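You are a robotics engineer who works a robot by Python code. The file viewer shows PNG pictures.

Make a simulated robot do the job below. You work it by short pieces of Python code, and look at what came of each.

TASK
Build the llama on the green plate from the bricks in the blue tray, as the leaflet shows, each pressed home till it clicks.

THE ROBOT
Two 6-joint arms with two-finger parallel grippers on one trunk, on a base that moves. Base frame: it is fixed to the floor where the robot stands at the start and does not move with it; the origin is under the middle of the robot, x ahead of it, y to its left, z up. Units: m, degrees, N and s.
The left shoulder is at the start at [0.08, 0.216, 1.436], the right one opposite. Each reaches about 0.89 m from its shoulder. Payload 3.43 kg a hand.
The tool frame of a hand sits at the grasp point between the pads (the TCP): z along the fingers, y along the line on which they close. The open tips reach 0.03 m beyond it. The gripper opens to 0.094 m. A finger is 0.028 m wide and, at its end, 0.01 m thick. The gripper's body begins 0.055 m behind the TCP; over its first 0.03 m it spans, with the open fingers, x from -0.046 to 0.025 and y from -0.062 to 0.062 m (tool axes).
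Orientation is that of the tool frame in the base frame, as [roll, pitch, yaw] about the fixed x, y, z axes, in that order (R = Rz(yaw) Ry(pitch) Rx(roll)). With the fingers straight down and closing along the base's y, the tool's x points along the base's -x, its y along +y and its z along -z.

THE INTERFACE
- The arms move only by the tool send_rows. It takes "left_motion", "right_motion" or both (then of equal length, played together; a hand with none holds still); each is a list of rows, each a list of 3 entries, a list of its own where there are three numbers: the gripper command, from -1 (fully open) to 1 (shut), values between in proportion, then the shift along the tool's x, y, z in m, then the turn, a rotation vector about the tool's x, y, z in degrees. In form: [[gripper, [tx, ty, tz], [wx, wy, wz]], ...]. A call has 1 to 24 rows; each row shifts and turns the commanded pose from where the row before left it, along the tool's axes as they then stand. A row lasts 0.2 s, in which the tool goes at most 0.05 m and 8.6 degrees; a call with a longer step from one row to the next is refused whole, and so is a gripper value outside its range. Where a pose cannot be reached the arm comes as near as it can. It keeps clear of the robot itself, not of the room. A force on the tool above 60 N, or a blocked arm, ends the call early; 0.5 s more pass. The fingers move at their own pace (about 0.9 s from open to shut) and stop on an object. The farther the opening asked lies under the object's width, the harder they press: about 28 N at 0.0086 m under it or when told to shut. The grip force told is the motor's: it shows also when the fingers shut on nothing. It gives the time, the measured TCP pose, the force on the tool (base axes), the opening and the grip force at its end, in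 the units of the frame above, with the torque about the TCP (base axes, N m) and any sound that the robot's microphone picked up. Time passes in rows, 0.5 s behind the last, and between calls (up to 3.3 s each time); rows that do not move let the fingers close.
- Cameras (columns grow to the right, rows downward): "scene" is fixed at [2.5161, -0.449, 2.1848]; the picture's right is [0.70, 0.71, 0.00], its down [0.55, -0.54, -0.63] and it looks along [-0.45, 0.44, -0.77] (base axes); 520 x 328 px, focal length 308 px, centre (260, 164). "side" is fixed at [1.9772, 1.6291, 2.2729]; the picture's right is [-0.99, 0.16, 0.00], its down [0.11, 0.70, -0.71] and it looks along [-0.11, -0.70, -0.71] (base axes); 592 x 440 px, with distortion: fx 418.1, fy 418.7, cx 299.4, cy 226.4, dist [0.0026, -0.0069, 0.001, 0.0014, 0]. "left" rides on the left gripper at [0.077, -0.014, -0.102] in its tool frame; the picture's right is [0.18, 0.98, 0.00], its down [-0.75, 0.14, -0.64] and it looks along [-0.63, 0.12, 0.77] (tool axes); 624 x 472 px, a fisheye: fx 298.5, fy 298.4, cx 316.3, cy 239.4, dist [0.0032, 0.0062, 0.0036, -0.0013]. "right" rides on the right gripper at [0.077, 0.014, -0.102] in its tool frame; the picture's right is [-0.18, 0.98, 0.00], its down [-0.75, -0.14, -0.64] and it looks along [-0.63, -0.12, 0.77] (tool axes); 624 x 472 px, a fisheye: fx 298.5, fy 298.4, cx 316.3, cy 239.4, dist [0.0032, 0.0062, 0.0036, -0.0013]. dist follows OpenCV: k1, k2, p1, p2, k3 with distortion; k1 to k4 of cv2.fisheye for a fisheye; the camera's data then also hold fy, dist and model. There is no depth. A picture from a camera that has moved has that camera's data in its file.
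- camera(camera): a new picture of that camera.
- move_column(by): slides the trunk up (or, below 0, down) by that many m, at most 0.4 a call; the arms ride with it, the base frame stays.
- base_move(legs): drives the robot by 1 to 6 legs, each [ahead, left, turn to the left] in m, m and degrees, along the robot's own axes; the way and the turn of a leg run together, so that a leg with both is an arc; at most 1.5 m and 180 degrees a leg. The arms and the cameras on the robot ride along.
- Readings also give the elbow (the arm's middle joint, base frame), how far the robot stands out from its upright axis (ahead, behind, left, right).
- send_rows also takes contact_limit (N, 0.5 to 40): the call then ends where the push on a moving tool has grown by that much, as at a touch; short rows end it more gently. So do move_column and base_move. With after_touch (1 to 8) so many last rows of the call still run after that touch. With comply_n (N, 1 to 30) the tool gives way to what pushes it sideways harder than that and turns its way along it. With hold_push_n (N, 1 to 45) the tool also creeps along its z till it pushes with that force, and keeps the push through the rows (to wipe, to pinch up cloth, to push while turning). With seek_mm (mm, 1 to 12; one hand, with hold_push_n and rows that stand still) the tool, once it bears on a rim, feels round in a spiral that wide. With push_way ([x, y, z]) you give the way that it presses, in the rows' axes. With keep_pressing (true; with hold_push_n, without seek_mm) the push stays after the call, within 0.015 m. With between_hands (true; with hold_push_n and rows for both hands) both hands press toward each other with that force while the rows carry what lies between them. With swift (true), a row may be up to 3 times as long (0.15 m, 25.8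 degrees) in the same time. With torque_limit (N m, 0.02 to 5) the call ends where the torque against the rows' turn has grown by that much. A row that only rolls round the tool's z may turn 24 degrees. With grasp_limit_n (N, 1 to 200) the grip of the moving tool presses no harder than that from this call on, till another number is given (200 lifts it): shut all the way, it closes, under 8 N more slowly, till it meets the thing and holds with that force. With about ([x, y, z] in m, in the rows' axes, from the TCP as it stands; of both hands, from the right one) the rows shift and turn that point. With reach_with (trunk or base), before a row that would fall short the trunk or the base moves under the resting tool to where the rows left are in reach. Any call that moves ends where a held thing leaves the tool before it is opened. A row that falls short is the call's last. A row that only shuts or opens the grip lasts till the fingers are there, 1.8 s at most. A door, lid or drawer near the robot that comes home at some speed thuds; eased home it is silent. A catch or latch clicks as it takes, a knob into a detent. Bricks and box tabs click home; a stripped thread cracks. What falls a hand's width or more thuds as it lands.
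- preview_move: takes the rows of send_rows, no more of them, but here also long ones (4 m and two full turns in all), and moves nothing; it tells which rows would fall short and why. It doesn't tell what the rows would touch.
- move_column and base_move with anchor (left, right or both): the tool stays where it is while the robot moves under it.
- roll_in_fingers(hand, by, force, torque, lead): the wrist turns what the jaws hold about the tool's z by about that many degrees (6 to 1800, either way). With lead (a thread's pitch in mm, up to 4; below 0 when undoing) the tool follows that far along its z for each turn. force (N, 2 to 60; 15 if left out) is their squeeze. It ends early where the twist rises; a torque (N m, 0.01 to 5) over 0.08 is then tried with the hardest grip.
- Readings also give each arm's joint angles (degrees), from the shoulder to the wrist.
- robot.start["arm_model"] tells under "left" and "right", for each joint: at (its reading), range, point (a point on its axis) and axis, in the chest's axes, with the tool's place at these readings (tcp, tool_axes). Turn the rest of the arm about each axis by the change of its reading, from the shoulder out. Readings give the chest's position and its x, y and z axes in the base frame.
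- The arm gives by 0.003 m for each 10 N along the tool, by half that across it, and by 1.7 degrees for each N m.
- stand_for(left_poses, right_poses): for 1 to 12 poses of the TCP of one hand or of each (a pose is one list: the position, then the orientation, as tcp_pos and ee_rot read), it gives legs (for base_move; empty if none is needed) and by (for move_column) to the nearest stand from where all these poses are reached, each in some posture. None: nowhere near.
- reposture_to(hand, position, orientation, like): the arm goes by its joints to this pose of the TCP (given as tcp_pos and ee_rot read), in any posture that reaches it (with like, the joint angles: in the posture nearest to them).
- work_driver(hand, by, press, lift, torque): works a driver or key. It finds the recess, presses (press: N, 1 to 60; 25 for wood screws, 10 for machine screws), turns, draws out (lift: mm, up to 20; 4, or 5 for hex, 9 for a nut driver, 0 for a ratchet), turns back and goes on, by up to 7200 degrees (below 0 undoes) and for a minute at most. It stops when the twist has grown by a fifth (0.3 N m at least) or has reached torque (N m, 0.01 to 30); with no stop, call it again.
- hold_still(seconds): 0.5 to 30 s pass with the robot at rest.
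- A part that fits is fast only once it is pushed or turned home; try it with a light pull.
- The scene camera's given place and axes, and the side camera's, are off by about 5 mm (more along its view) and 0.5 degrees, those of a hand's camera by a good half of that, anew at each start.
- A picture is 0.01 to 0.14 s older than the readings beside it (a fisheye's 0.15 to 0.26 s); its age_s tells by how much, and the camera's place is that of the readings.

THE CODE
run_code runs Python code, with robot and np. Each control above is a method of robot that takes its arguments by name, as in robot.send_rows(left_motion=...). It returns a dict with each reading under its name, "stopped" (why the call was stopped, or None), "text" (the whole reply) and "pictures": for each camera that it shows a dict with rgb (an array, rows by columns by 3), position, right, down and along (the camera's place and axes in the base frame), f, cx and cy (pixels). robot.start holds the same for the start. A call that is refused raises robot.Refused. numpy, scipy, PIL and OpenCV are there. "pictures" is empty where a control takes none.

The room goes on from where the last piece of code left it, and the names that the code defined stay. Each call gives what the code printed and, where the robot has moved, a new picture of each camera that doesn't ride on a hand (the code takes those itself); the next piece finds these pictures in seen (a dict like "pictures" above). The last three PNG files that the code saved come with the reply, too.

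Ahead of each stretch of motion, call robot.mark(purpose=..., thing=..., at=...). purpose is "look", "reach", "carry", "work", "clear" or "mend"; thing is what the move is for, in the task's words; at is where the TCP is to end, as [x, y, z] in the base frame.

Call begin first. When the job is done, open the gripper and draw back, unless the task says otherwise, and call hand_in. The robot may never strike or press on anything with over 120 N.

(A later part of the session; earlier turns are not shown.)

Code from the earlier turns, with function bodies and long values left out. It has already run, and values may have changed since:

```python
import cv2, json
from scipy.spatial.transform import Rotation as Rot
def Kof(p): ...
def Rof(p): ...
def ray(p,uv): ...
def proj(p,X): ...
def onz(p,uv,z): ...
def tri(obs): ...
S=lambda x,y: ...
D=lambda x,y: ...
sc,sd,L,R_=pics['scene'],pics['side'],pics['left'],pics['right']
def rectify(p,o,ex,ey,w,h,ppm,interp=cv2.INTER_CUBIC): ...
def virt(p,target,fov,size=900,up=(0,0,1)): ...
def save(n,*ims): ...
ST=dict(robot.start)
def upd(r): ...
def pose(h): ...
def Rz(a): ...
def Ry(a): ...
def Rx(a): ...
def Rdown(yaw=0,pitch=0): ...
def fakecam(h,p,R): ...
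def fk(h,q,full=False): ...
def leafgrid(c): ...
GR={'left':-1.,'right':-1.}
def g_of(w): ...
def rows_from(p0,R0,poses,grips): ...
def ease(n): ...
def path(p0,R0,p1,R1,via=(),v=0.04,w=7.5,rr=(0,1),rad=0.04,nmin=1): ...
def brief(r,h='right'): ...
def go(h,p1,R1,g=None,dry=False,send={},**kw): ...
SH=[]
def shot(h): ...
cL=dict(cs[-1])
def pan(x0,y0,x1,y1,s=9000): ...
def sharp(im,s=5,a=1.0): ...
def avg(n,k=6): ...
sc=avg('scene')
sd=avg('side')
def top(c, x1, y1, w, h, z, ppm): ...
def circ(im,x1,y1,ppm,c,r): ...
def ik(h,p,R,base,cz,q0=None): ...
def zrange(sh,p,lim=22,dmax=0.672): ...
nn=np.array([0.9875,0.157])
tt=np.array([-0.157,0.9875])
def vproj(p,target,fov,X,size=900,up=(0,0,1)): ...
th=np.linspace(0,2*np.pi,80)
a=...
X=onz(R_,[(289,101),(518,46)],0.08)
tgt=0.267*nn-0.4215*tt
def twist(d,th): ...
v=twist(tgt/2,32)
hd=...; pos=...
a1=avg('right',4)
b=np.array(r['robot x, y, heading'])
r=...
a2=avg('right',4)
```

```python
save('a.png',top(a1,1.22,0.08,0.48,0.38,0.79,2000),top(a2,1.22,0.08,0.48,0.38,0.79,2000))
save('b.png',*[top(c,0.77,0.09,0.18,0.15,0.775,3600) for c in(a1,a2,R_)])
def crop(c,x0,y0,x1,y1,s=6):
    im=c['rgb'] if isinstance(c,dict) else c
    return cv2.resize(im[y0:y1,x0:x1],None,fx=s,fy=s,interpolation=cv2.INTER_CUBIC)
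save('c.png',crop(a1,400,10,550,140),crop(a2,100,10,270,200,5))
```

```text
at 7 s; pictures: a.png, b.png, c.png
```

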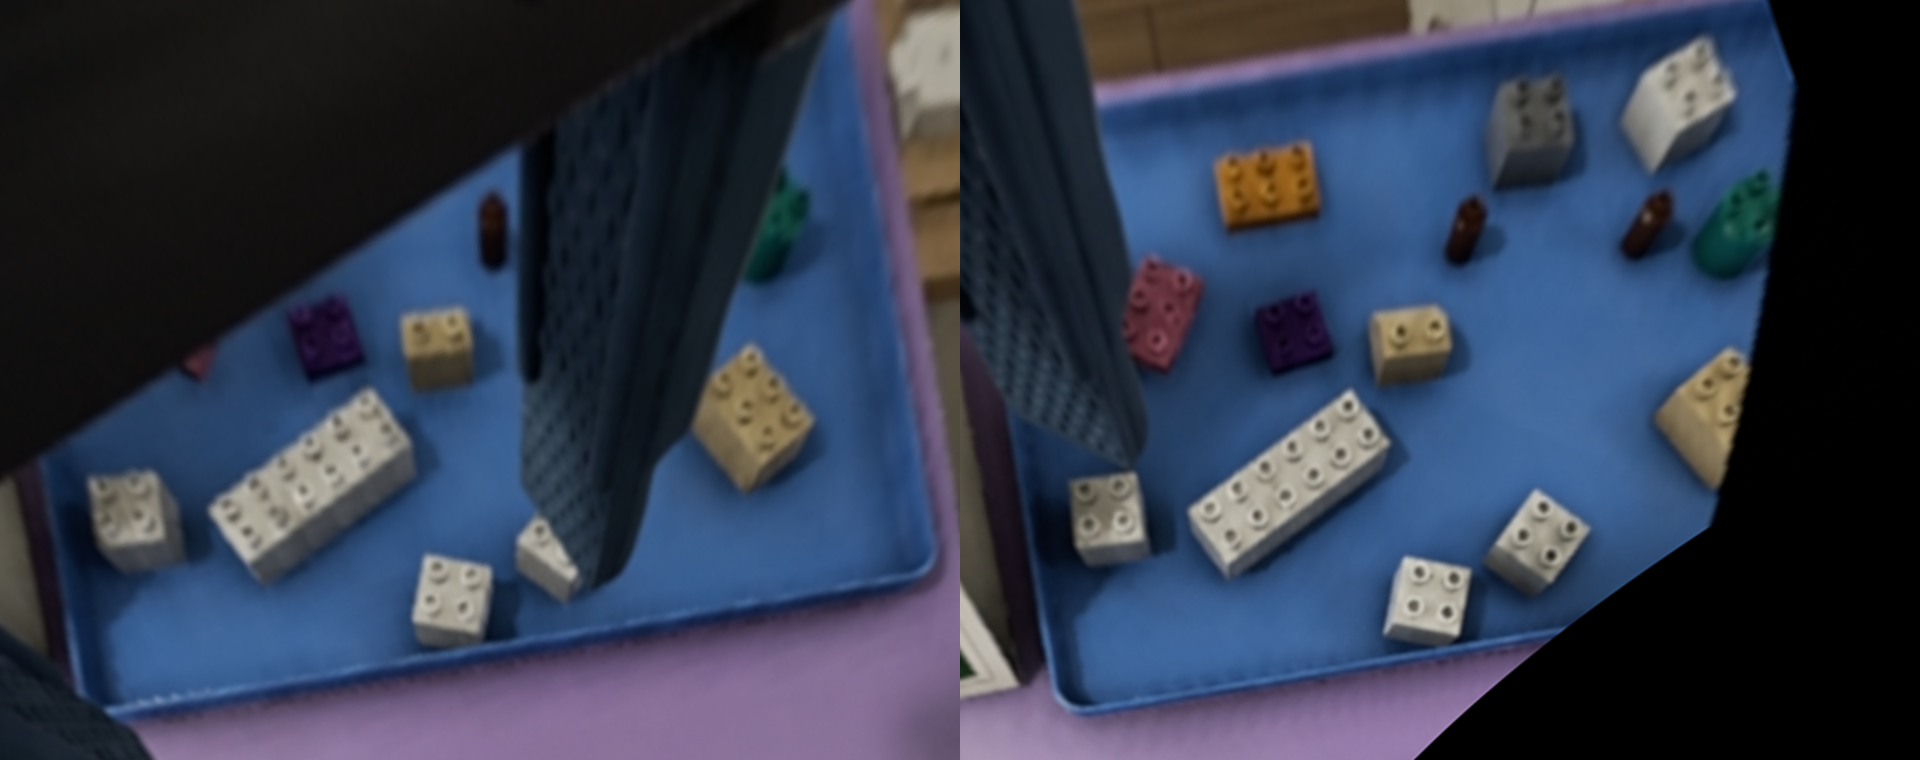

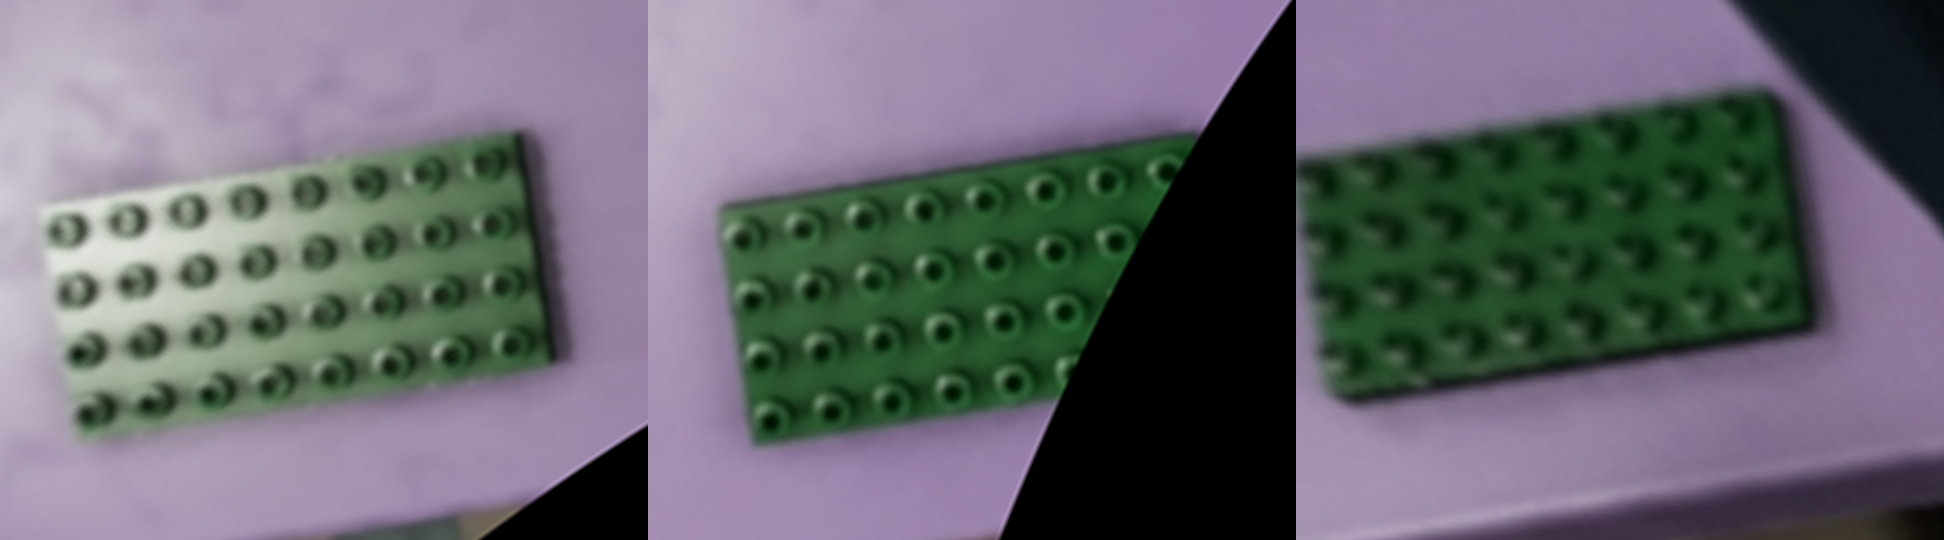

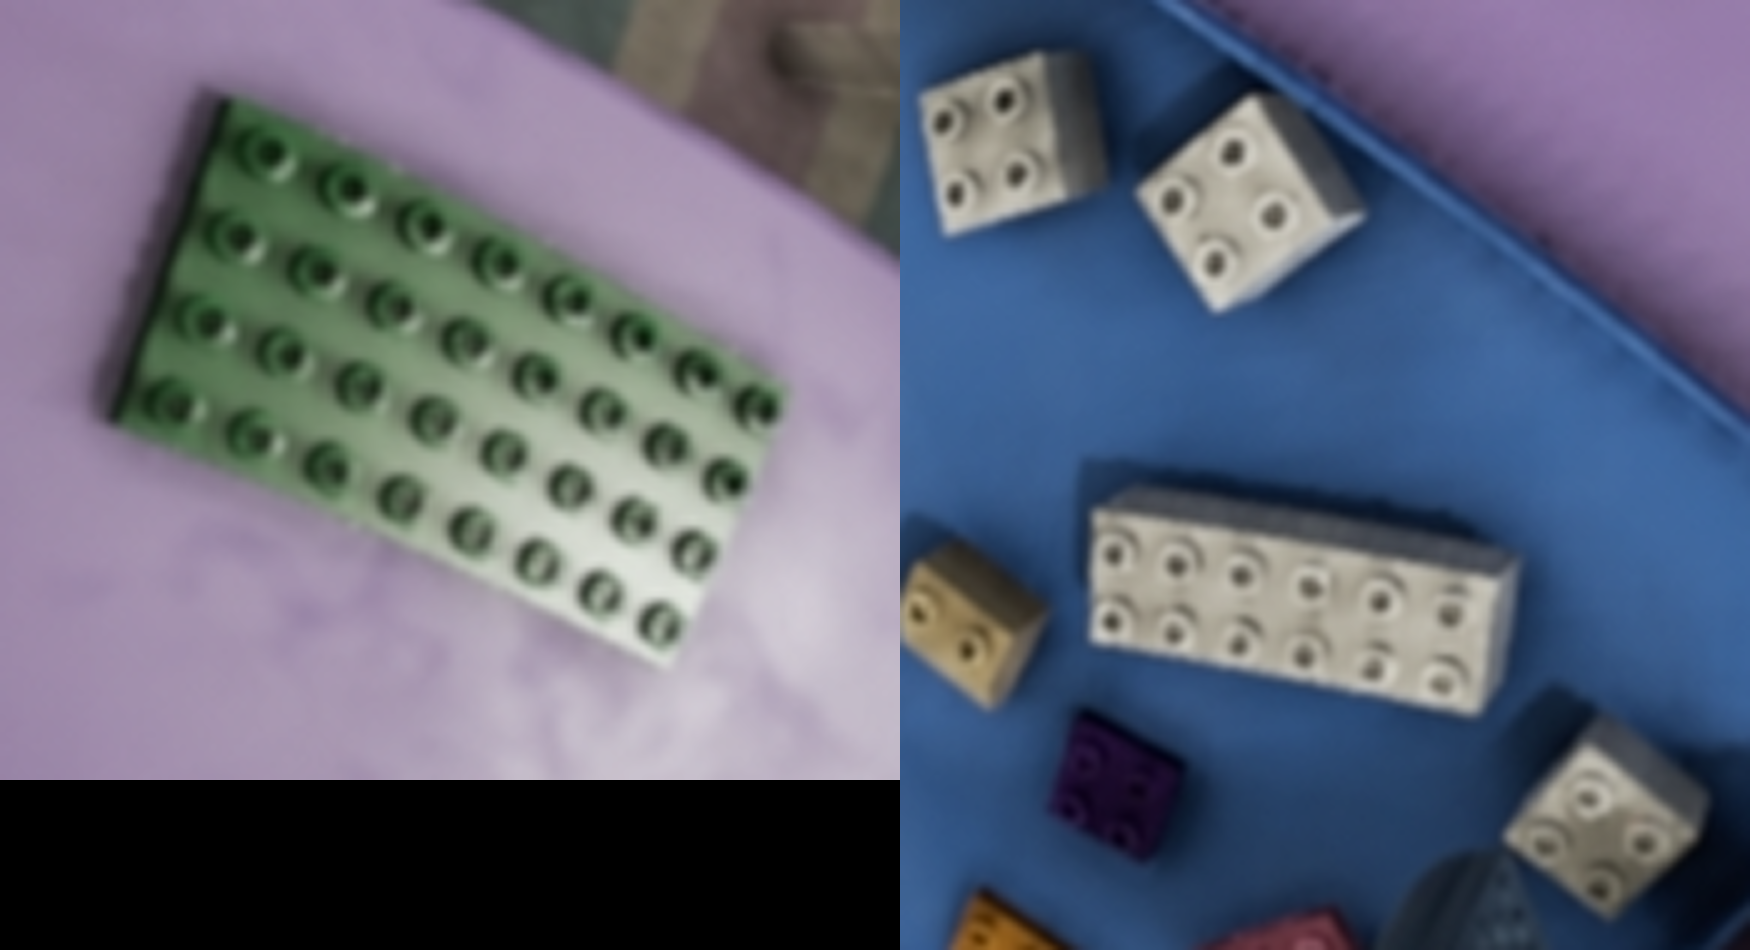

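```python
R_['tcp']=(np.array(robot.start['right_tcp_pos']),Rot.from_euler('xyz',robot.start['right_ee_rot'],degrees=True).as_matrix()); R_['name']='right';R_['w']=0.094
L['tcp']=(np.array(robot.start['left_tcp_pos']),Rot.from_euler('xyz',robot.start['left_ee_rot'],degrees=True).as_matrix()); L['name']='left';L['w']=0.094
for c in(R_,a1,a2,L,cL):
    p,R=c['tcp']; print(R.T@(c['position']-p)*1000, Rot.from_matrix(R.T@Rof(c)).as_rotvec(degrees=True))
print(robot.start['right_tcp_pos'],robot.start['right_ee_rot'])
r=robot.camera(camera='right');print(r['text'])
T=lambda x,y,z=0.79:np.array([1.22-y/2000,0.08-(x%960)/2000,z])
for a,b in[((437,570),(1419,572)),((472,574),(1453,579)),((430,600),(1413,605)),((463,607),(1447,611)),((229,506),(1210,509)),((366,400),(1347,405)),((140,516),(1122,519))]:
    print(tri([(a1,proj(a1,T(*a))),(a2,proj(a2,T(*b)))]))
T2=lambda x,y,z=0.775:np.array([0.77-y/3600,0.09-(x%648)/3600,z])
for a,b in[((40,207),(720,208)),((76,440),(755,445))]:
    print(tri([(a1,proj(a1,T2(*a))),(a2,proj(a2,T2(*b)))]))
```

```text
[  76.9054   15.8661 -101.6659] [-29.1105 -34.8746  95.8517]
[  76.5839   15.1904 -101.1932] [-28.9858 -34.9948  96.0142]
[  76.4306   13.811  -104.3243] [-29.0827 -34.7275  96.1975]
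[  76.4  -13.7 -102.9] [-33.2145 -27.6281  75.835 ]
[  76.3589  -16.253  -100.3102] [-33.2746 -27.3195  75.9386]
[0.5562, -0.3034, 0.9948] [180.0, -0.1, 179.9]
taken
(array([ 0.9213, -0.1419,  0.8139]), [array([-1.3,  1.3]), array([ 2.1, -0.7])])
(array([ 0.9186, -0.1578,  0.8141]), [array([-0.9,  0.9]), array([ 1.4, -0.5])])
(array([ 0.9056, -0.1388,  0.816 ]), [array([-1.1,  1.1]), array([ 1.7, -0.5])])
(array([ 0.9025, -0.154 ,  0.8164]), [array([-1.3,  1.3]), array([ 2. , -0.6])])
(array([ 0.9502, -0.0459,  0.8143]), [array([-1.1,  1. ]), array([ 1.7, -0.5])])
(array([ 0.9979, -0.109 ,  0.8151]), [array([-0.7,  0.8]), array([ 1.1, -0.5])])
(array([ 0.9449, -0.0056,  0.8154]), [array([-1.2,  1. ]), array([ 1.8, -0.5])])
(array([0.7151, 0.0638, 0.7925]), [array([-1.5,  0.4]), array([1.8, 0.2])])
(array([0.6538, 0.0537, 0.7938]), [array([-1.1,  0.3]), array([1.2, 0.2])])
at 7 s; pictures: none, as the robot has not moved
```

```python
PIT=0.016;HB=0.0192;HP=0.0064;HS=0.004;RS=0.0047
def fitgrid(c,pts,loc,z,Tf=T):
    X=onz(c,proj(c,np.array([Tf(*p) for p in pts])),z)[:,:2]; Lc=np.array(loc,float)*PIT
    a=(Lc-Lc.mean(0))@[1,1j]; b=(X-X.mean(0))@[1,1j]; k=(b*a.conj()).sum()/(abs(a)**2).sum()
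    yaw=np.degrees(np.angle(k)); ctr=X.mean(0)-Rz(yaw)[:2,:2]@Lc.mean(0); return ctr,yaw,abs(k)
q4=[(.5,.5),(.5,-.5),(-.5,.5),(-.5,-.5)]
ZF=0.791
OB={}
def addo(n,kind,nx,ny,h,res,z=ZF):
    OB[n]=dict(kind=kind,nx=nx,ny=ny,h=h,p=np.r_[res[0],z],R=Rz(res[1])); print(n,res)
addo('w2','box',2,2,HB,fitgrid(a2,[(1419,572),(1453,579),(1413,605),(1447,611)],q4,0.814))
addo('w3','box',2,2,HB,fitgrid(a2,[(1543,507),(1571,528),(1523,535),(1551,555)],q4,0.814))
addo('w1','box',2,2,HB,fitgrid(a2,[(1085,489),(1119,485),(1089,523),(1122,519)],q4,0.814))
addo('w4','box',2,2,HB,fitgrid(a2,[(1671,66),(1701,47),(1690,96),(1720,76)],q4,0.814))
addo('grey','box',2,2,HB,fitgrid(a2,[(1521,84),(1555,82),(1525,119),(1558,116)],q4,0.814))
addo('body','box',6,2,HB,fitgrid(a2,[(1347,405),(1368,433),(1210,509),(1231,536)],[(2.5,.5),(2.5,-.5),(-2.5,.5),(-2.5,-.5)],0.814))
addo('slope','slope',2,2,HB,fitgrid(a2,[(1400,330),(1435,325)],[(.5,-.5),(.5,.5)],0.814))
addo('head','box',3,2,HB,fitgrid(a1,[(749,356),(722,379),(792,410),(766,432)],[(1,-.5),(1,.5),(-1,-.5),(-1,.5)],0.814))
addo('pink','box',3,2,HP,fitgrid(a2,[(1152,265),(1182,278),(1139,295),(1169,308),(1157,339)],[(1,.5),(1,-.5),(0,.5),(0,-.5),(-1,-.5)],0.801))
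addo('purple','box',2,2,HP,fitgrid(a2,[(1273,311),(1304,301),(1282,342),(1314,332)],q4,0.801))
addo('orange','box',3,2,HP,fitgrid(a2,[(1298,151),(1303,185),(1233,162),(1238,196)],[(1,.5),(1,-.5),(-1,.5),(-1,-.5)],0.801))
for n,uv in(('e1',(1466,232)),('e2',(1647,226))): addo(n,'round',1,1,HB,(onz(a2,proj(a2,T(*uv)),0.802)[0,:2],0,1))
addo('teal','round',2,2,HB,(onz(a2,proj(a2,T(1722,248)),0.791)[0,:2],30,1))
addo('plate','box',8,4,HP,fitgrid(a1,[(40,207),(76,440),(514,133),(549,362)],[(-4,2),(-4,-2),(4,2),(4,-2)],0.793,T2),z=0.793-HP)
print('leaflet edge',onz(a2,[(320,160)],0.787),tri([(a2,(320,160)),(a1,(428,216))]))
# left rest pose
n3=np.r_[nn,0];t3=np.r_[tt,0]
PC=OB['plate']['p']+[0,0,HP]
RLr=Rdown(52,66); camL=PC-0.175*n3+[0,0,0.075]
pLr=camL-RLr@np.array([0.077,-0.014,-0.102]); tip=pLr+RLr[:,2]*0.03
print(pLr,'tip rel',(tip-PC)@n3,(tip-PC)@t3,tip[2],'wrist',pLr-RLr[:,2]*.205)
BASE=[0.326,-0.3703,63.8]
for cz,dz in((1.4357,0.155),(1.38,0)): print(ik('left',pLr+[0,0,dz],RLr,BASE,cz,ST['left_joint angles']))
c=fakecam('left',pLr,RLr); im=cL['rgb'].copy()
for z in(0,0.04,0.08,0.125):
    X=np.array([PC+a*0.064*t3+b*0.016*n3+[0,0,z] for a,b in((1,1),(1,-1),(-1,-1),(-1,1))])
    cv2.polylines(im,[proj(c,X).astype(np.int32)],True,(255,0,0),1)
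save('a.png',im)
y3=np.degrees(np.arctan2(OB['w3']['R'][1,0],OB['w3']['R'][0,0]))+180
for z in(1.02,1.035):print(ik('right',np.r_[OB['w3']['p'][:2],z],Rdown(y3),BASE,1.4357,ST['right_joint angles']))
```

```text
w2 (array([ 0.9142, -0.1495]), np.float64(-10.645663344960301), np.float64(0.9745534990608373))
w3 (array([ 0.942, -0.202]), np.float64(-36.119340849479755), np.float64(0.9895507603715786))
w1 (array([0.9546, 0.0022]), np.float64(6.340191745909823), np.float64(0.978165329509733))
w4 (array([ 1.1541, -0.2705]), np.float64(32.9052429229879), np.float64(1.0207139460080412))
grey (array([ 1.1407, -0.1987]), np.float64(5.042451069170756), np.float64(0.9831890525810342))
body (array([ 0.9699, -0.0831]), np.float64(-52.91839570101991), np.float64(0.9894726117955509))
slope (array([ 1.0439, -0.1412]), np.float64(-171.86989764584385), np.float64(1.0184250617236197))
head (array([ 0.9999, -0.2886]), np.float64(39.359450567843176), np.float64(0.9942829738558261))
pink (array([ 1.0593, -0.0189]), np.float64(-22.83365417791757), np.float64(0.9938189733195085))
purple (array([ 1.0498, -0.0859]), np.float64(17.327921777241116), np.float64(0.9863118578684741))
orange (array([ 1.1212, -0.0738]), np.float64(-80.65102241071264), np.float64(1.001553089756418))
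e1 (array([ 1.092 , -0.1689]), 0, 1)
e2 (array([ 1.0949, -0.2558]), 0, 1)
teal (array([ 1.095 , -0.3002]), 30, 1)
plate (array([ 0.693 , -0.0019]), np.float64(-80.9562047444133), np.float64(0.9772343507387117))
leaflet edge [[0.8783 0.0495 0.787 ]] (array([0.88  , 0.0523, 0.7797]), [array([ 0.2, -0. ]), array([-0.1,  0.1])])
[0.5858 0.0773 0.8969] tip rel -0.07335931744352592 0.11376826702946487 0.8846537633524746 wrist [ 0.4705 -0.0703  0.9802]
(array([-40.0434,  -3.0817,   0.    , 111.1255, -34.1795, -50.2878,  35.7958]), np.float64(1.6600764962776246e-13))
(array([-40.0468,  -3.7609,   0.    ,  93.951 , -46.52  , -36.5603,  52.6095]), np.float64(9.460587258390587e-10))
(array([  37.4463,   16.5072,    0.    ,  103.337 ,   -0.0044, -119.8532, -117.5292]), np.float64(2.1191009482024931e-13))
(array([  37.4461,   17.484 ,    0.    ,  104.8387,   -0.0045, -122.3318, -117.5291]), np.float64(4.90259335529526e-13))
at 7 s; pictures: a.png
```

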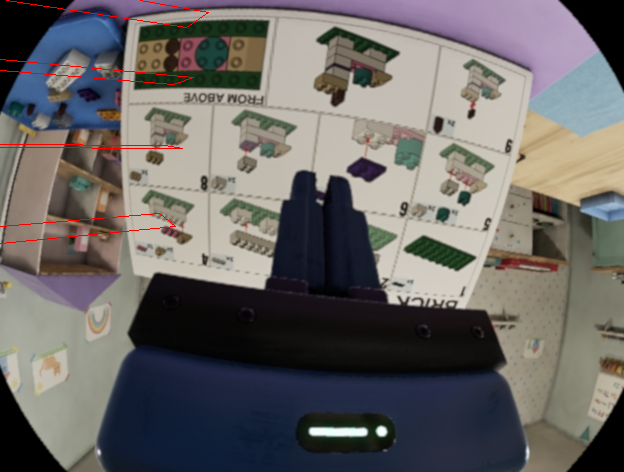

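```python
mask=np.zeros((472,624),np.uint8); cv2.circle(mask,(316,239),335,1,-1)
cv2.fillPoly(mask,[np.array([(295,170),(350,175),(390,295),(490,310),(530,400),(530,472),(98,472),(98,420),(130,340),(130,325),(158,270),(270,275)])],0)
mask[0]=mask[-1]=0;mask[:,0]=mask[:,-1]=0
dtm=cv2.distanceTransform(mask,cv2.DIST_L2,5)
pts=np.array([PC+a*t3-0.016*n3+[0,0,z] for a,z in((.05,0),(-.05,0),(.064,.045),(.05,.075),(-.064,.085),(-.064,.11),(-.016,.135))])
def boxd(P,lo,hi): return np.linalg.norm(np.maximum(np.maximum(np.array(lo)-P,P-np.array(hi)),0),axis=-1)
rng=np.random.default_rng(0);best=[]
for i in range(40000):
    d,tc,zc,yw,pt=rng.uniform([.15,-.02,.05,15,40],[.24,.04,.10,60,80])
    R=Rdown(yw,pt); cam=PC-d*n3+tc*t3+[0,0,zc]; p=cam-R@np.array([0.077,-0.014,-0.102])
    F=np.array([p+R[:,2]*s for s in(0.03,0,-0.03)])-PC; F=np.stack([F@n3,F@t3,F[:,2]],1)
    cl=min(boxd(F,(-.062,-.2,.09),(.062,.086,.4)).min(),boxd(F,(-.045,-.1,0),(.045,.055,.1)).min())-0.012
    if cl<0.035: continue
    uv=proj(fakecam('left',p,R),pts).round().astype(int)
    if uv.min()<0 or uv[:,0].max()>623 or uv[:,1].max()>471: continue
    m=dtm[uv[:,1],uv[:,0]].min()
    if m>10: best.append((d,tc,zc,yw,pt,cl,m))
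best.sort();print(np.array(best[:8]))
d,tc,zc,yw,pt=best[0][:5]
RLr=Rdown(yw,pt); pLr=PC-d*n3+tc*t3+[0,0,zc]-RLr@np.array([0.077,-0.014,-0.102])
for cz,dz in((1.4357,0.155),(1.38,0)): print(ik('left',pLr+[0,0,dz],RLr,BASE,cz,ST['left_joint angles']))
print(pLr,pLr-RLr[:,2]*.205)
for n,y in(('w3',144),('w2',170),('w1',96),('w4',123),('pink',157),('body',127),('slope',8)):
    print(n,[ (ik('right',np.r_[OB[n]['p'][:2],z],Rdown(y),BASE,1.29,ST['right_joint angles'])[0]).round(0) for z in(0.823,0.87)])
for z in(0.83,0.86,0.88): print(ik('right',np.r_[PC[:2],z],Rdown(99),BASE,1.29,ST['right_joint angles']))
```

```text
[[ 0.1967 -0.0142  0.0516 44.5016 55.3281  0.035  14.    ]
 [ 0.1998 -0.0172  0.0534 45.71   54.2959  0.0388 13.    ]
 [ 0.1999  0.0391  0.0501 28.1987 52.2825  0.0355 18.9845]
 [ 0.2019  0.0003  0.0526 41.2599 57.0789  0.0365 13.    ]
 [ 0.2023 -0.0083  0.0627 41.7458 51.8327  0.0362 19.    ]
 [ 0.2054  0.0287  0.0539 33.4449 49.5711  0.0433 11.    ]
 [ 0.2056 -0.0067  0.0662 40.2942 52.6647  0.0356 27.    ]
 [ 0.2057  0.0137  0.0611 35.0005 50.1869  0.0367 23.    ]]
(array([-38.6763,  -4.3689,   0.    , 109.9739, -19.8121, -53.5671,  23.4038]), np.float64(1.7042451910337003e-13))
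(array([-38.6801,  -4.3811,   0.    ,  92.1179, -26.8739, -37.1124,  33.3358]), np.float64(5.773126335333486e-13))
[0.5822 0.0526 0.8499] [ 0.462  -0.0655  0.9665]
w3 [array([  37.,   14.,    0.,   97.,   -0., -111., -118.]), array([  37.,   16.,    0.,  103.,   -0., -119., -118.])]
w2 [array([  30.,   14.,    0.,   97.,   -0., -111., -136.]), array([  30.,   17.,    0.,  102.,   -0., -119., -136.])]
w1 [array([ 19.,  36.,   0.,  62.,   0., -98., -51.]), array([  19.,   37.,    0.,   69.,    0., -106.,  -51.])]
w4 [array([  52.,   49.,    0.,   39.,   -0.,  -88., -111.]), array([  52.,   48.,    0.,   49.,   -0.,  -97., -111.])]
pink [array([  27.,   57.,    0.,   23.,   -0.,  -79., -120.]), array([  27.,   52.,    0.,   40.,   -0.,  -92., -120.])]
body [array([  27.,   28.,    0.,   76.,   -0., -104.,  -90.]), array([  27.,   29.,    0.,   82.,   -0., -112.,  -90.])]
slope [array([  36.,   34.,    0.,   66.,   -0., -100.,   19.]), array([  36.,   35.,    0.,   73.,   -0., -108.,   19.])]
(array([  -6.7604,   11.6697,    0.    ,  101.7173,    0.0095, -113.3995,  -28.4358]), np.float64(3.9046649187737164e-13))
(array([  -6.76  ,   13.2302,    0.    ,  105.2639,    0.0099, -118.5065,  -28.4352]), np.float64(2.0533823239210318e-13))
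(array([  -6.7598,   14.4901,    0.    ,  107.3864,    0.0102, -121.8889,  -28.4348]), np.float64(1.242734514579541e-13))
at 7 s; pictures: none, as the robot has not moved
```

```python
pts=np.array([PC+a*t3-0.016*n3+[0,0,z] for a,z in((.05,0),(-.05,0),(.05,.055),(-.05,.055),(.064,-.015),(-.064,-.015))])
best=[]
for i in range(40000):
    d,tc,zc,yw,pt=rng.uniform([.15,-.01,.08,15,25],[.22,.04,.085,60,70])
    R=Rdown(yw,pt); cam=PC-d*n3+tc*t3+[0,0,zc]; p=cam-R@np.array([0.077,-0.014,-0.102])
    F=np.array([p+R[:,2]*s for s in(0.03,0,-0.03)]+[p+R@[-.04,-.055,-.06]])-PC; F=np.stack([F@n3,F@t3,F[:,2]],1)
    cl=min(boxd(F,(-.062,-.2,.075),(.062,.086,.4)).min(),boxd(F,(-.045,-.1,-.02),(.045,.055,.1)).min())-0.012
    if cl<0.035: continue
    uv=proj(fakecam('left',p,R),pts).round().astype(int)
    if uv.min()<0 or uv[:,0].max()>623 or uv[:,1].max()>471: continue
    m=dtm[uv[:,1],uv[:,0]].min()
    if m>8: best.append((d,tc,zc,yw,pt,cl,m,F[0,0],F[0,1],F[0,2]))
best.sort();print(np.array(best[:8]))
d,tc,zc,yw,pt=best[0][:5]
RLr=Rdown(yw,pt); pLr=PC-d*n3+tc*t3+[0,0,zc]-RLr@np.array([0.077,-0.014,-0.102])
print(pLr,pLr-RLr[:,2]*.205,ik('left',pLr,RLr,BASE,1.32,ST['left_joint angles']))
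pR=np.r_[OB['w4']['p'][:2],1.0];RR=Rdown(33)
pl=path(*pose('left'),pLr+[0,0,.115],RLr); pr=path(*pose('right'),pR,RR,nmin=len(pl))
rl=rows_from(*pose('left'),pl,[GR['left']]*len(pl)); rr=rows_from(*pose('right'),pr,[g_of(0.046)]*len(pr))
print(len(rl),len(rr),robot.preview_move(left_motion=rl,right_motion=rr)['text'])
```

```text
[]
Traceback (most recent call last):
  File "code16", line 15, in <module>
    d,tc,zc,yw,pt=best[0][:5]
                  ~~~~^^^
IndexError: list index out of range
at 7 s; pictures: none, as the robot has not moved
```

```python
best=[]
for i in range(40000):
    d,tc,zc,yw,pt=rng.uniform([.2,-.01,.08,15,25],[.25,.05,.085,60,70])
    R=Rdown(yw,pt); cam=PC-d*n3+tc*t3+[0,0,zc]; p=cam-R@np.array([0.077,-0.014,-0.102])
    F=np.array([p+R[:,2]*s for s in(0.03,0,-0.03)]+[p+R@[-.04,-.055,-.06]])-PC; F=np.stack([F@n3,F@t3,F[:,2]],1)
    cl=min(boxd(F,(-.062,-.2,.075),(.062,.086,.4)).min(),boxd(F,(-.045,-.1,-.02),(.045,.055,.1)).min())-0.012
    if cl<0.035: continue
    uv=proj(fakecam('left',p,R),pts).round().astype(int)
    if uv.min()<0 or uv[:,0].max()>623 or uv[:,1].max()>471: continue
    m=dtm[uv[:,1],uv[:,0]].min()
    if m>8: best.append((d,tc,zc,yw,pt,cl,m,*F[0],*F[3]))
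best.sort();print(np.array(best[:8]))
d,tc,zc,yw,pt=best[0][:5]
RLr=Rdown(yw,pt); pLr=PC-d*n3+tc*t3+[0,0,zc]-RLr@np.array([0.077,-0.014,-0.102])
print(pLr,pLr-RLr[:,2]*.205,ik('left',pLr,RLr,BASE,1.32,ST['left_joint angles']))
pR=np.r_[OB['w4']['p'][:2],1.0];RR=Rdown(33)
pl=path(*pose('left'),pLr+[0,0,.115],RLr); pr=path(*pose('right'),pR,RR,nmin=len(pl))
rl=rows_from(*pose('left'),pl,[GR['left']]*len(pl)); rr=rows_from(*pose('right'),pr,[g_of(0.046)]*len(pr))
print(len(rl),len(rr),robot.preview_move(left_motion=rl,right_motion=rr)['text'])
```

```text
[[ 0.223  -0.0094  0.0803 44.6511 52.0517  0.0366 13.3969 -0.108   0.0902  0.0598 -0.1137  0.0185  0.1467]
 [ 0.2236 -0.0081  0.0803 44.3056 52.5765  0.0361 11.2    -0.1078  0.0909  0.0612 -0.1146  0.0188  0.1477]
 [ 0.2238  0.0111  0.0804 41.2771 49.7879  0.0369 10.9845 -0.1039  0.1033  0.0539 -0.1109  0.0338  0.1426]
 [ 0.2239 -0.0008  0.0824 43.0526 47.1339  0.0354 22.5721 -0.1081  0.0942  0.049  -0.1094  0.0269  0.1395]
 [ 0.2242  0.0388  0.0821 35.0214 50.4929  0.0361  9.1969 -0.0947  0.1175  0.0575 -0.1101  0.0488  0.1456]
 [ 0.2247  0.0086  0.0826 40.8955 49.4764  0.0367 16.5845 -0.1043  0.0998  0.0553 -0.1113  0.0307  0.1442]
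 [ 0.2249 -0.0062  0.084  48.5952 43.2435  0.0368 10.9845 -0.1208  0.0979  0.0406 -0.1108  0.0348  0.1335]
 [ 0.225  -0.0065  0.0801 42.3536 48.2236  0.0372 31.1659 -0.1076  0.0874  0.0495 -0.1112  0.0192  0.1393]]
[0.5553 0.0535 0.8713] [ 0.4403 -0.0601  0.9973] (array([-36.0444,  -7.2356,   0.    , 111.3051, -16.3564, -54.4043,  20.2857]), np.float64(3.8043428398266676e-13))
Traceback (most recent call last):
  File "code17", line 20, in <module>
    print(len(rl),len(rr),robot.preview_move(left_motion=rl,right_motion=rr)['text'])
                          ~~~~~~~~~~~~~~~~~~^^^^^^^^^^^^^^^^^^^^^^^^^^^^^^^^
Refused: give rows for one hand, or as many for the one as for the other
at 7 s; pictures: none, as the robot has not moved
```

```python
d,tc,zc,yw,pt=0.225,0.005,0.082,41,49
RLr=Rdown(yw,pt); pLr=PC-d*n3+tc*t3+[0,0,zc]-RLr@np.array([0.077,-0.014,-0.102])
pl=path(*pose('left'),pLr+[0,0,.115],RLr,nmin=13); pr=path(*pose('right'),pR,RR,nmin=13)
rl=rows_from(*pose('left'),pl,[GR['left']]*len(pl)); rr=rows_from(*pose('right'),pr,[g_of(0.046)]*len(pr))
tx=robot.preview_move(left_motion=rl,right_motion=rr)['text'];print(tx)
if tx.startswith('every row'):
    robot.mark(purpose='reach',thing='white 2x2 brick (first leg)',at=[1.154,-0.2705,0.828])
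    GR['right']=g_of(0.046)
    r=upd(robot.send_rows(left_motion=rl,right_motion=rr)); brief(r);brief(r,'left'); print(pR,pLr+[0,0,.115],r['chest position'])
    b1=avg('right',4); l1=avg('left',4)
    if not r['stopped']:
        r=upd(robot.move_column(by=-0.115)); brief(r);brief(r,'left');print(r['chest position'])
        b2=avg('right',4); l2=avg('left',4)
        save('a.png',b1['rgb'],b2['rgb']);save('b.png',l1['rgb'],l2['rgb'])
```

```text
every row is in reach
t 10.3 stopped: None | [1.1546, -0.2715, 0.9986] [-179.9, -0.1, -146.7] F [-0.2, -0.1, -0.6] T [-0.01, -0.03, 0.01] w 0.0464 g 0.1 q [52.3, 48.0, 0.0, 45.8, -0.1, -93.8, -21.7]
   extra {"left joints allow a turn about the tool's z of": [180.0, -160.0], "right joints allow a turn about the tool's z of": [190.0, -150.0]}
t 10.3 stopped: None | [0.555, 0.0617, 0.9805] [179.8, 49.2, -138.9] F [0.0, -0.2, 0.5] T [0.0, -0.02, -0.02] w 0.0054 g 0.0 q [-33.0, -5.8, 0.0, 110.4, -9.7, -56.2, 12.2]
   extra {"left joints allow a turn about the tool's z of": [180.0, -160.0], "right joints allow a turn about the tool's z of": [190.0, -150.0]}
[ 1.1541 -0.2705  1.    ] [0.557  0.0619 0.9812] [0.3251, -0.3707, 1.4348]
t 12.2 stopped: None | [1.1553, -0.2719, 0.8853] [-179.9, -0.1, -146.7] F [-0.6, 0.7, -1.0] T [0.01, 0.02, 0.01] w 0.0464 g 0.0 q [52.3, 47.9, 0.0, 46.1, -0.1, -94.0, -21.7]
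t 12.2 stopped: None | [0.556, 0.0615, 0.8664] [179.8, 49.2, -138.9] F [-1.0, 0.2, 0.9] T [0.03, 0.01, -0.02] w 0.0054 g 0.0 q [-33.0, -5.8, 0.0, 110.5, -9.6, -56.3, 12.2]
[0.3245, -0.3701, 1.3204]
at 12 s; pictures: scene, side, a.png, b.png
```

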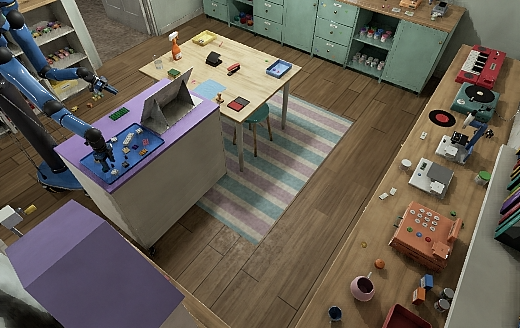

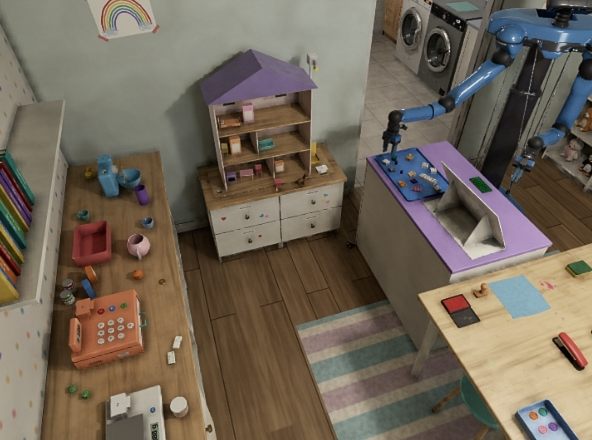

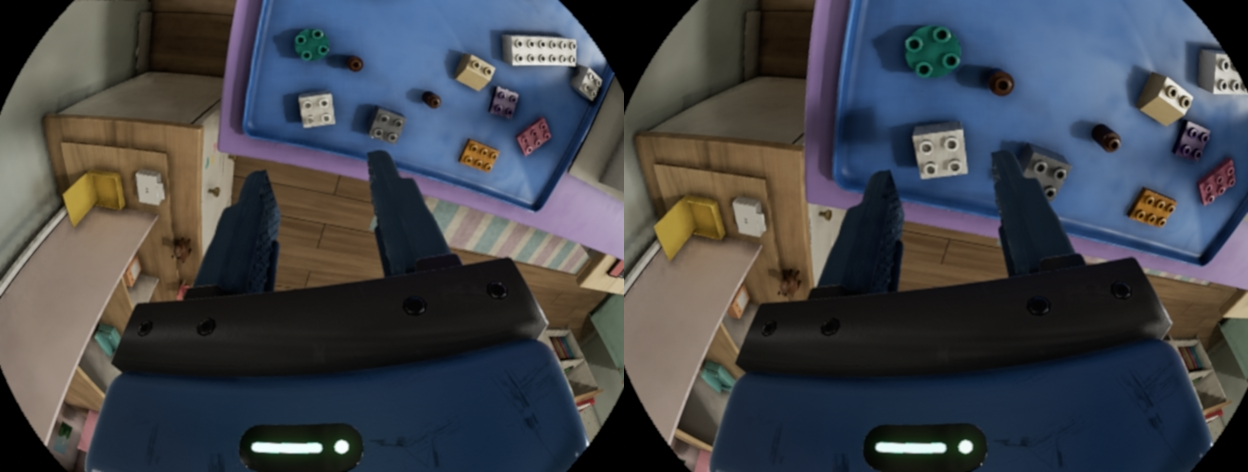

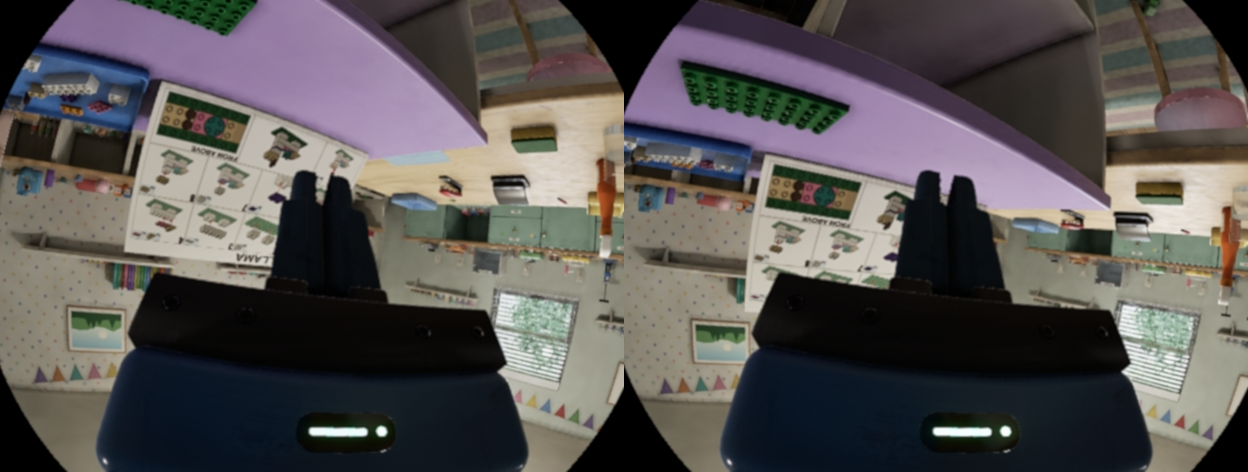

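```python
from scipy.ndimage import map_coordinates, gaussian_filter1d
import copy,time
GAP=0.0002
def poly(o):
    a,b,h=o['nx']*PIT/2-GAP/2,o['ny']*PIT/2-GAP/2,o['h']
    prof=[(-a,0),(a,0),(a,h),(-a,h)] if o['kind']=='box' else [(-a,0),(a,0),(a,h),(0,h),(-a,0.0035)]
    m=len(prof); V=np.array([(x,s*b,z) for s in(-1,1) for x,z in prof])
    N=[];Dd=[]
    for i in range(m):
        e=V[(i+1)%m]-V[i]; nrm=np.array([e[2],0,-e[0]]);nrm/=np.linalg.norm(nrm);N.append(nrm);Dd.append(nrm@V[i])
    N+=[np.array([0,-1.,0]),np.array([0,1.,0])];Dd+=[b,b]
    E=[]
    for i in range(m):
        j=(i+1)%m; E+=[(i,j,i,m),(m+i,m+j,i,m+1),(i,m+i,i,(i-1)%m)]
    return V,np.array(N),np.array(Dd),E
def studs(o):
    s=[((i-(o['nx']-1)/2)*PIT,(j-(o['ny']-1)/2)*PIT) for i in range(o['nx']) for j in range(o['ny'])]
    if o['kind']=='slope': s=[q for q in s if q[0]>0]
    return np.array(s)
def rad(o): return o.get('r',o['nx']*PIT/2-GAP/2)
def hitcyl(C,d,cx,cy,r,z0,z1):
    ox,oy=C[0]-cx,C[1]-cy; a=d[:,0]**2+d[:,1]**2+1e-18; b=ox*d[:,0]+oy*d[:,1]; c=ox*ox+oy*oy-r*r
    disc=b*b-a*c; ok=disc>0; s=np.sqrt(np.maximum(disc,0)); t0=(-b-s)/a;t1=(-b+s)/a
    dz=np.where(abs(d[:,2])<1e-12,1e-12,d[:,2]);u0=(z0-C[2])/dz;u1=(z1-C[2])/dz
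    lo=np.maximum(t0,np.minimum(u0,u1));hi=np.minimum(t1,np.maximum(u0,u1))
    return np.where(ok&(lo<hi)&(hi>0),lo,np.inf)
def hit(o,C,d,body=True,grow=0.):
    C=o['R'].T@(C-o['p']); d=d@o['R']; t=np.full(len(d),np.inf)
    if body:
        if o['kind']=='round': t=hitcyl(C,d,0,0,rad(o)+grow,0,o['h']+grow)
        else:
            V,N,Dd,E=poly(o); den=d@N.T; den=np.where(abs(den)<1e-12,1e-12,den); tt_=(Dd+grow-N@C)/den
            lo=np.where(den<0,tt_,-np.inf).max(1);hi=np.where(den>0,tt_,np.inf).min(1); t=np.where((lo<hi)&(hi>0),lo,np.inf)
    for x,y in studs(o): t=np.minimum(t,hitcyl(C,d,x,y,RS+grow,o['h'],o['h']+HS+grow))
    return t
def edges(o,Cw,step=0.0015,withstuds=False,trim=0.002):
    C=o['R'].T@(Cw-o['p']); P=[];Tn=[];K=[]   # K: 0 silhouette,1 crease,2 bottom,3 stud ring,4 hole ring
    if o['kind']=='round':
        r=rad(o); a=np.arange(0,2*np.pi,step/r); u=np.stack([np.cos(a),np.sin(a),0*a],1); tg=np.stack([-np.sin(a),np.cos(a),0*a],1)
        fr=(u@C-r)>0
        m=fr|(C[2]>o['h']); P+=[(u*r+[0,0,o['h']])[m],(u*r)[fr]];Tn+=[tg[m],tg[fr]];K+=[fr[m]*1,np.full(fr.sum(),2)]
        dd=np.hypot(C[0],C[1])
        if dd>r*1.05:
            for s in(-1,1):
                an=np.arctan2(C[1],C[0])+s*np.arccos(r/dd); z=np.arange(0.001,o['h'],step)
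                P.append(np.stack([0*z+r*np.cos(an),0*z+r*np.sin(an),z],1));Tn.append(np.tile([0,0,1.],(len(z),1)));K.append(np.zeros(len(z)))
    else:
        V,N,Dd,E=poly(o); fr=(N@C-Dd)>0
        for i,j,f,g in E:
            if not(fr[f] or fr[g]): continue
            l=np.linalg.norm(V[j]-V[i]); 
            if l<2*trim+1e-4: continue
            s=np.linspace(trim,l-trim,max(2,int((l-2*trim)/step)+1))[:,None]; e=(V[j]-V[i])/l
            P.append(V[i]+s*e);Tn.append(np.tile(e,(len(s),1)))
            K.append(np.full(len(s),2 if max(V[i,2],V[j,2])<1e-6 else (1 if fr[f] and fr[g] else 0)))
    if withstuds:
        a=np.linspace(0,2*np.pi,16,endpoint=False); u=np.stack([np.cos(a),np.sin(a),0*a],1); tg=np.stack([-np.sin(a),np.cos(a),0*a],1)
        for x,y in studs(o):
            P.append(u*RS+[x,y,o['h']+HS]);Tn.append(tg);K.append(np.full(16,3))
    return np.vstack(P),np.vstack(Tn),np.concatenate(K).astype(int)
def visible(c,n,Pl,objs,grow=0.0):
    o=objs[n]; X=Pl@o['R'].T+o['p']; d=X-c['position']; l=np.linalg.norm(d,axis=1); d=d/l[:,None]
    ok=np.ones(len(X),bool)
    for m,q in objs.items():
        if np.linalg.norm((q['p']-o['p'])[:2])>0.16: continue
        if m==n: ok&=hit(q,c['position'],d,False,grow)>l-0.0003-grow
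        else: ok&=hit(q,c['position'],d,True,grow*.6)>l-0.0005-grow*2.5
    return ok
def overlay(c,objs,box=None,s=4,names=None,flip=False,gain=1.0):
    if box is None:
        uv=np.vstack([proj(c,edges(objs[n],c['position'])[0]@objs[n]['R'].T+objs[n]['p']) for n in(names or objs)])
        box=(max(0,int(uv[:,0].min())-15),max(0,int(uv[:,1].min())-15),min(624,int(uv[:,0].max())+15),min(472,int(uv[:,1].max())+15))
    im=crop(c,*box,s)
    if gain!=1: im=(255*(im/255.)**(1/gain)).astype(np.uint8)
    im=np.ascontiguousarray(im)
    for n,o in objs.items():
        P,Tn,K=edges(o,c['position'],withstuds=True,trim=0); ok=visible(c,n,P,objs)
        uv=(proj(c,P@o['R'].T+o['p'])-box[:2]+.5)*s-.5
        for q in uv[ok]:
            if abs(q).max()<5000: cv2.circle(im,(int(round(q[0])),int(round(q[1]))),1,(255,0,0),-1)
    return im[::-1,::-1] if flip else im
def setcam(c,pos,M):
    c=dict(c); c['position']=pos; c['right'],c['down'],c['along']=M.T; return c
def nominal(h):
    cs={tuple(c['position']):c for c in SH+[R_,L] if c['name']==h}.values()
    t=np.mean([c['tcp'][1].T@(c['position']-c['tcp'][0]) for c in cs],0)
    return t,Rot.from_matrix([c['tcp'][1].T@Rof(c) for c in cs]).mean().as_matrix(),len(cs)
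print(nominal('right'),nominal('left'))
for c in(b1,b2,l1,l2):
    p,R=c['tcp']; print(R.T@(c['position']-p)*1000, Rot.from_matrix(R.T@Rof(c)).as_rotvec(degrees=True),c['position'],c['along'],c['right'])
save('a.png',overlay(b2,OB,(260,10,624,240),5))
save('b.png',crop(b2,275,110,360,190,10),crop(b2,270,15,400,105,8))
```

```text
(array([ 0.0767,  0.0154, -0.1023]), array([[-0.1844, -0.7531, -0.6315],
       [ 0.9829, -0.1419, -0.1177],
       [-0.001 , -0.6424,  0.7664]]), 5) (array([ 0.0765, -0.015 , -0.1017]), array([[ 0.1854, -0.7537, -0.6305],
       [ 0.9827,  0.1416,  0.1198],
       [-0.001 , -0.6418,  0.7669]]), 4)
[  76.6995   15.7471 -102.6939] [-28.9385 -34.915   96.0926] [ 1.0819 -0.3002  1.1014] [ 0.592   0.245  -0.7678] [-0.3849  0.9229 -0.0022]
[  76.7575   16.3863 -101.6949] [-29.0732 -34.9579  96.2041] [ 1.0822 -0.3001  0.9871] [ 0.593   0.2458 -0.7667] [-0.3833  0.9237 -0.0004]
[  76.3583  -15.8747 -101.6795] [-33.3109 -27.5324  75.8489] [ 0.4701 -0.0339  0.9891] [ 0.667   0.7447 -0.0229] [-0.7399  0.6584 -0.1379]
[  76.7001  -14.0589 -101.9161] [-33.3285 -27.5621  75.9159] [ 0.4696 -0.033   0.8749] [ 0.6674  0.7444 -0.0224] [-0.7396  0.659  -0.1368]
at 12 s; pictures: a.png, b.png
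```

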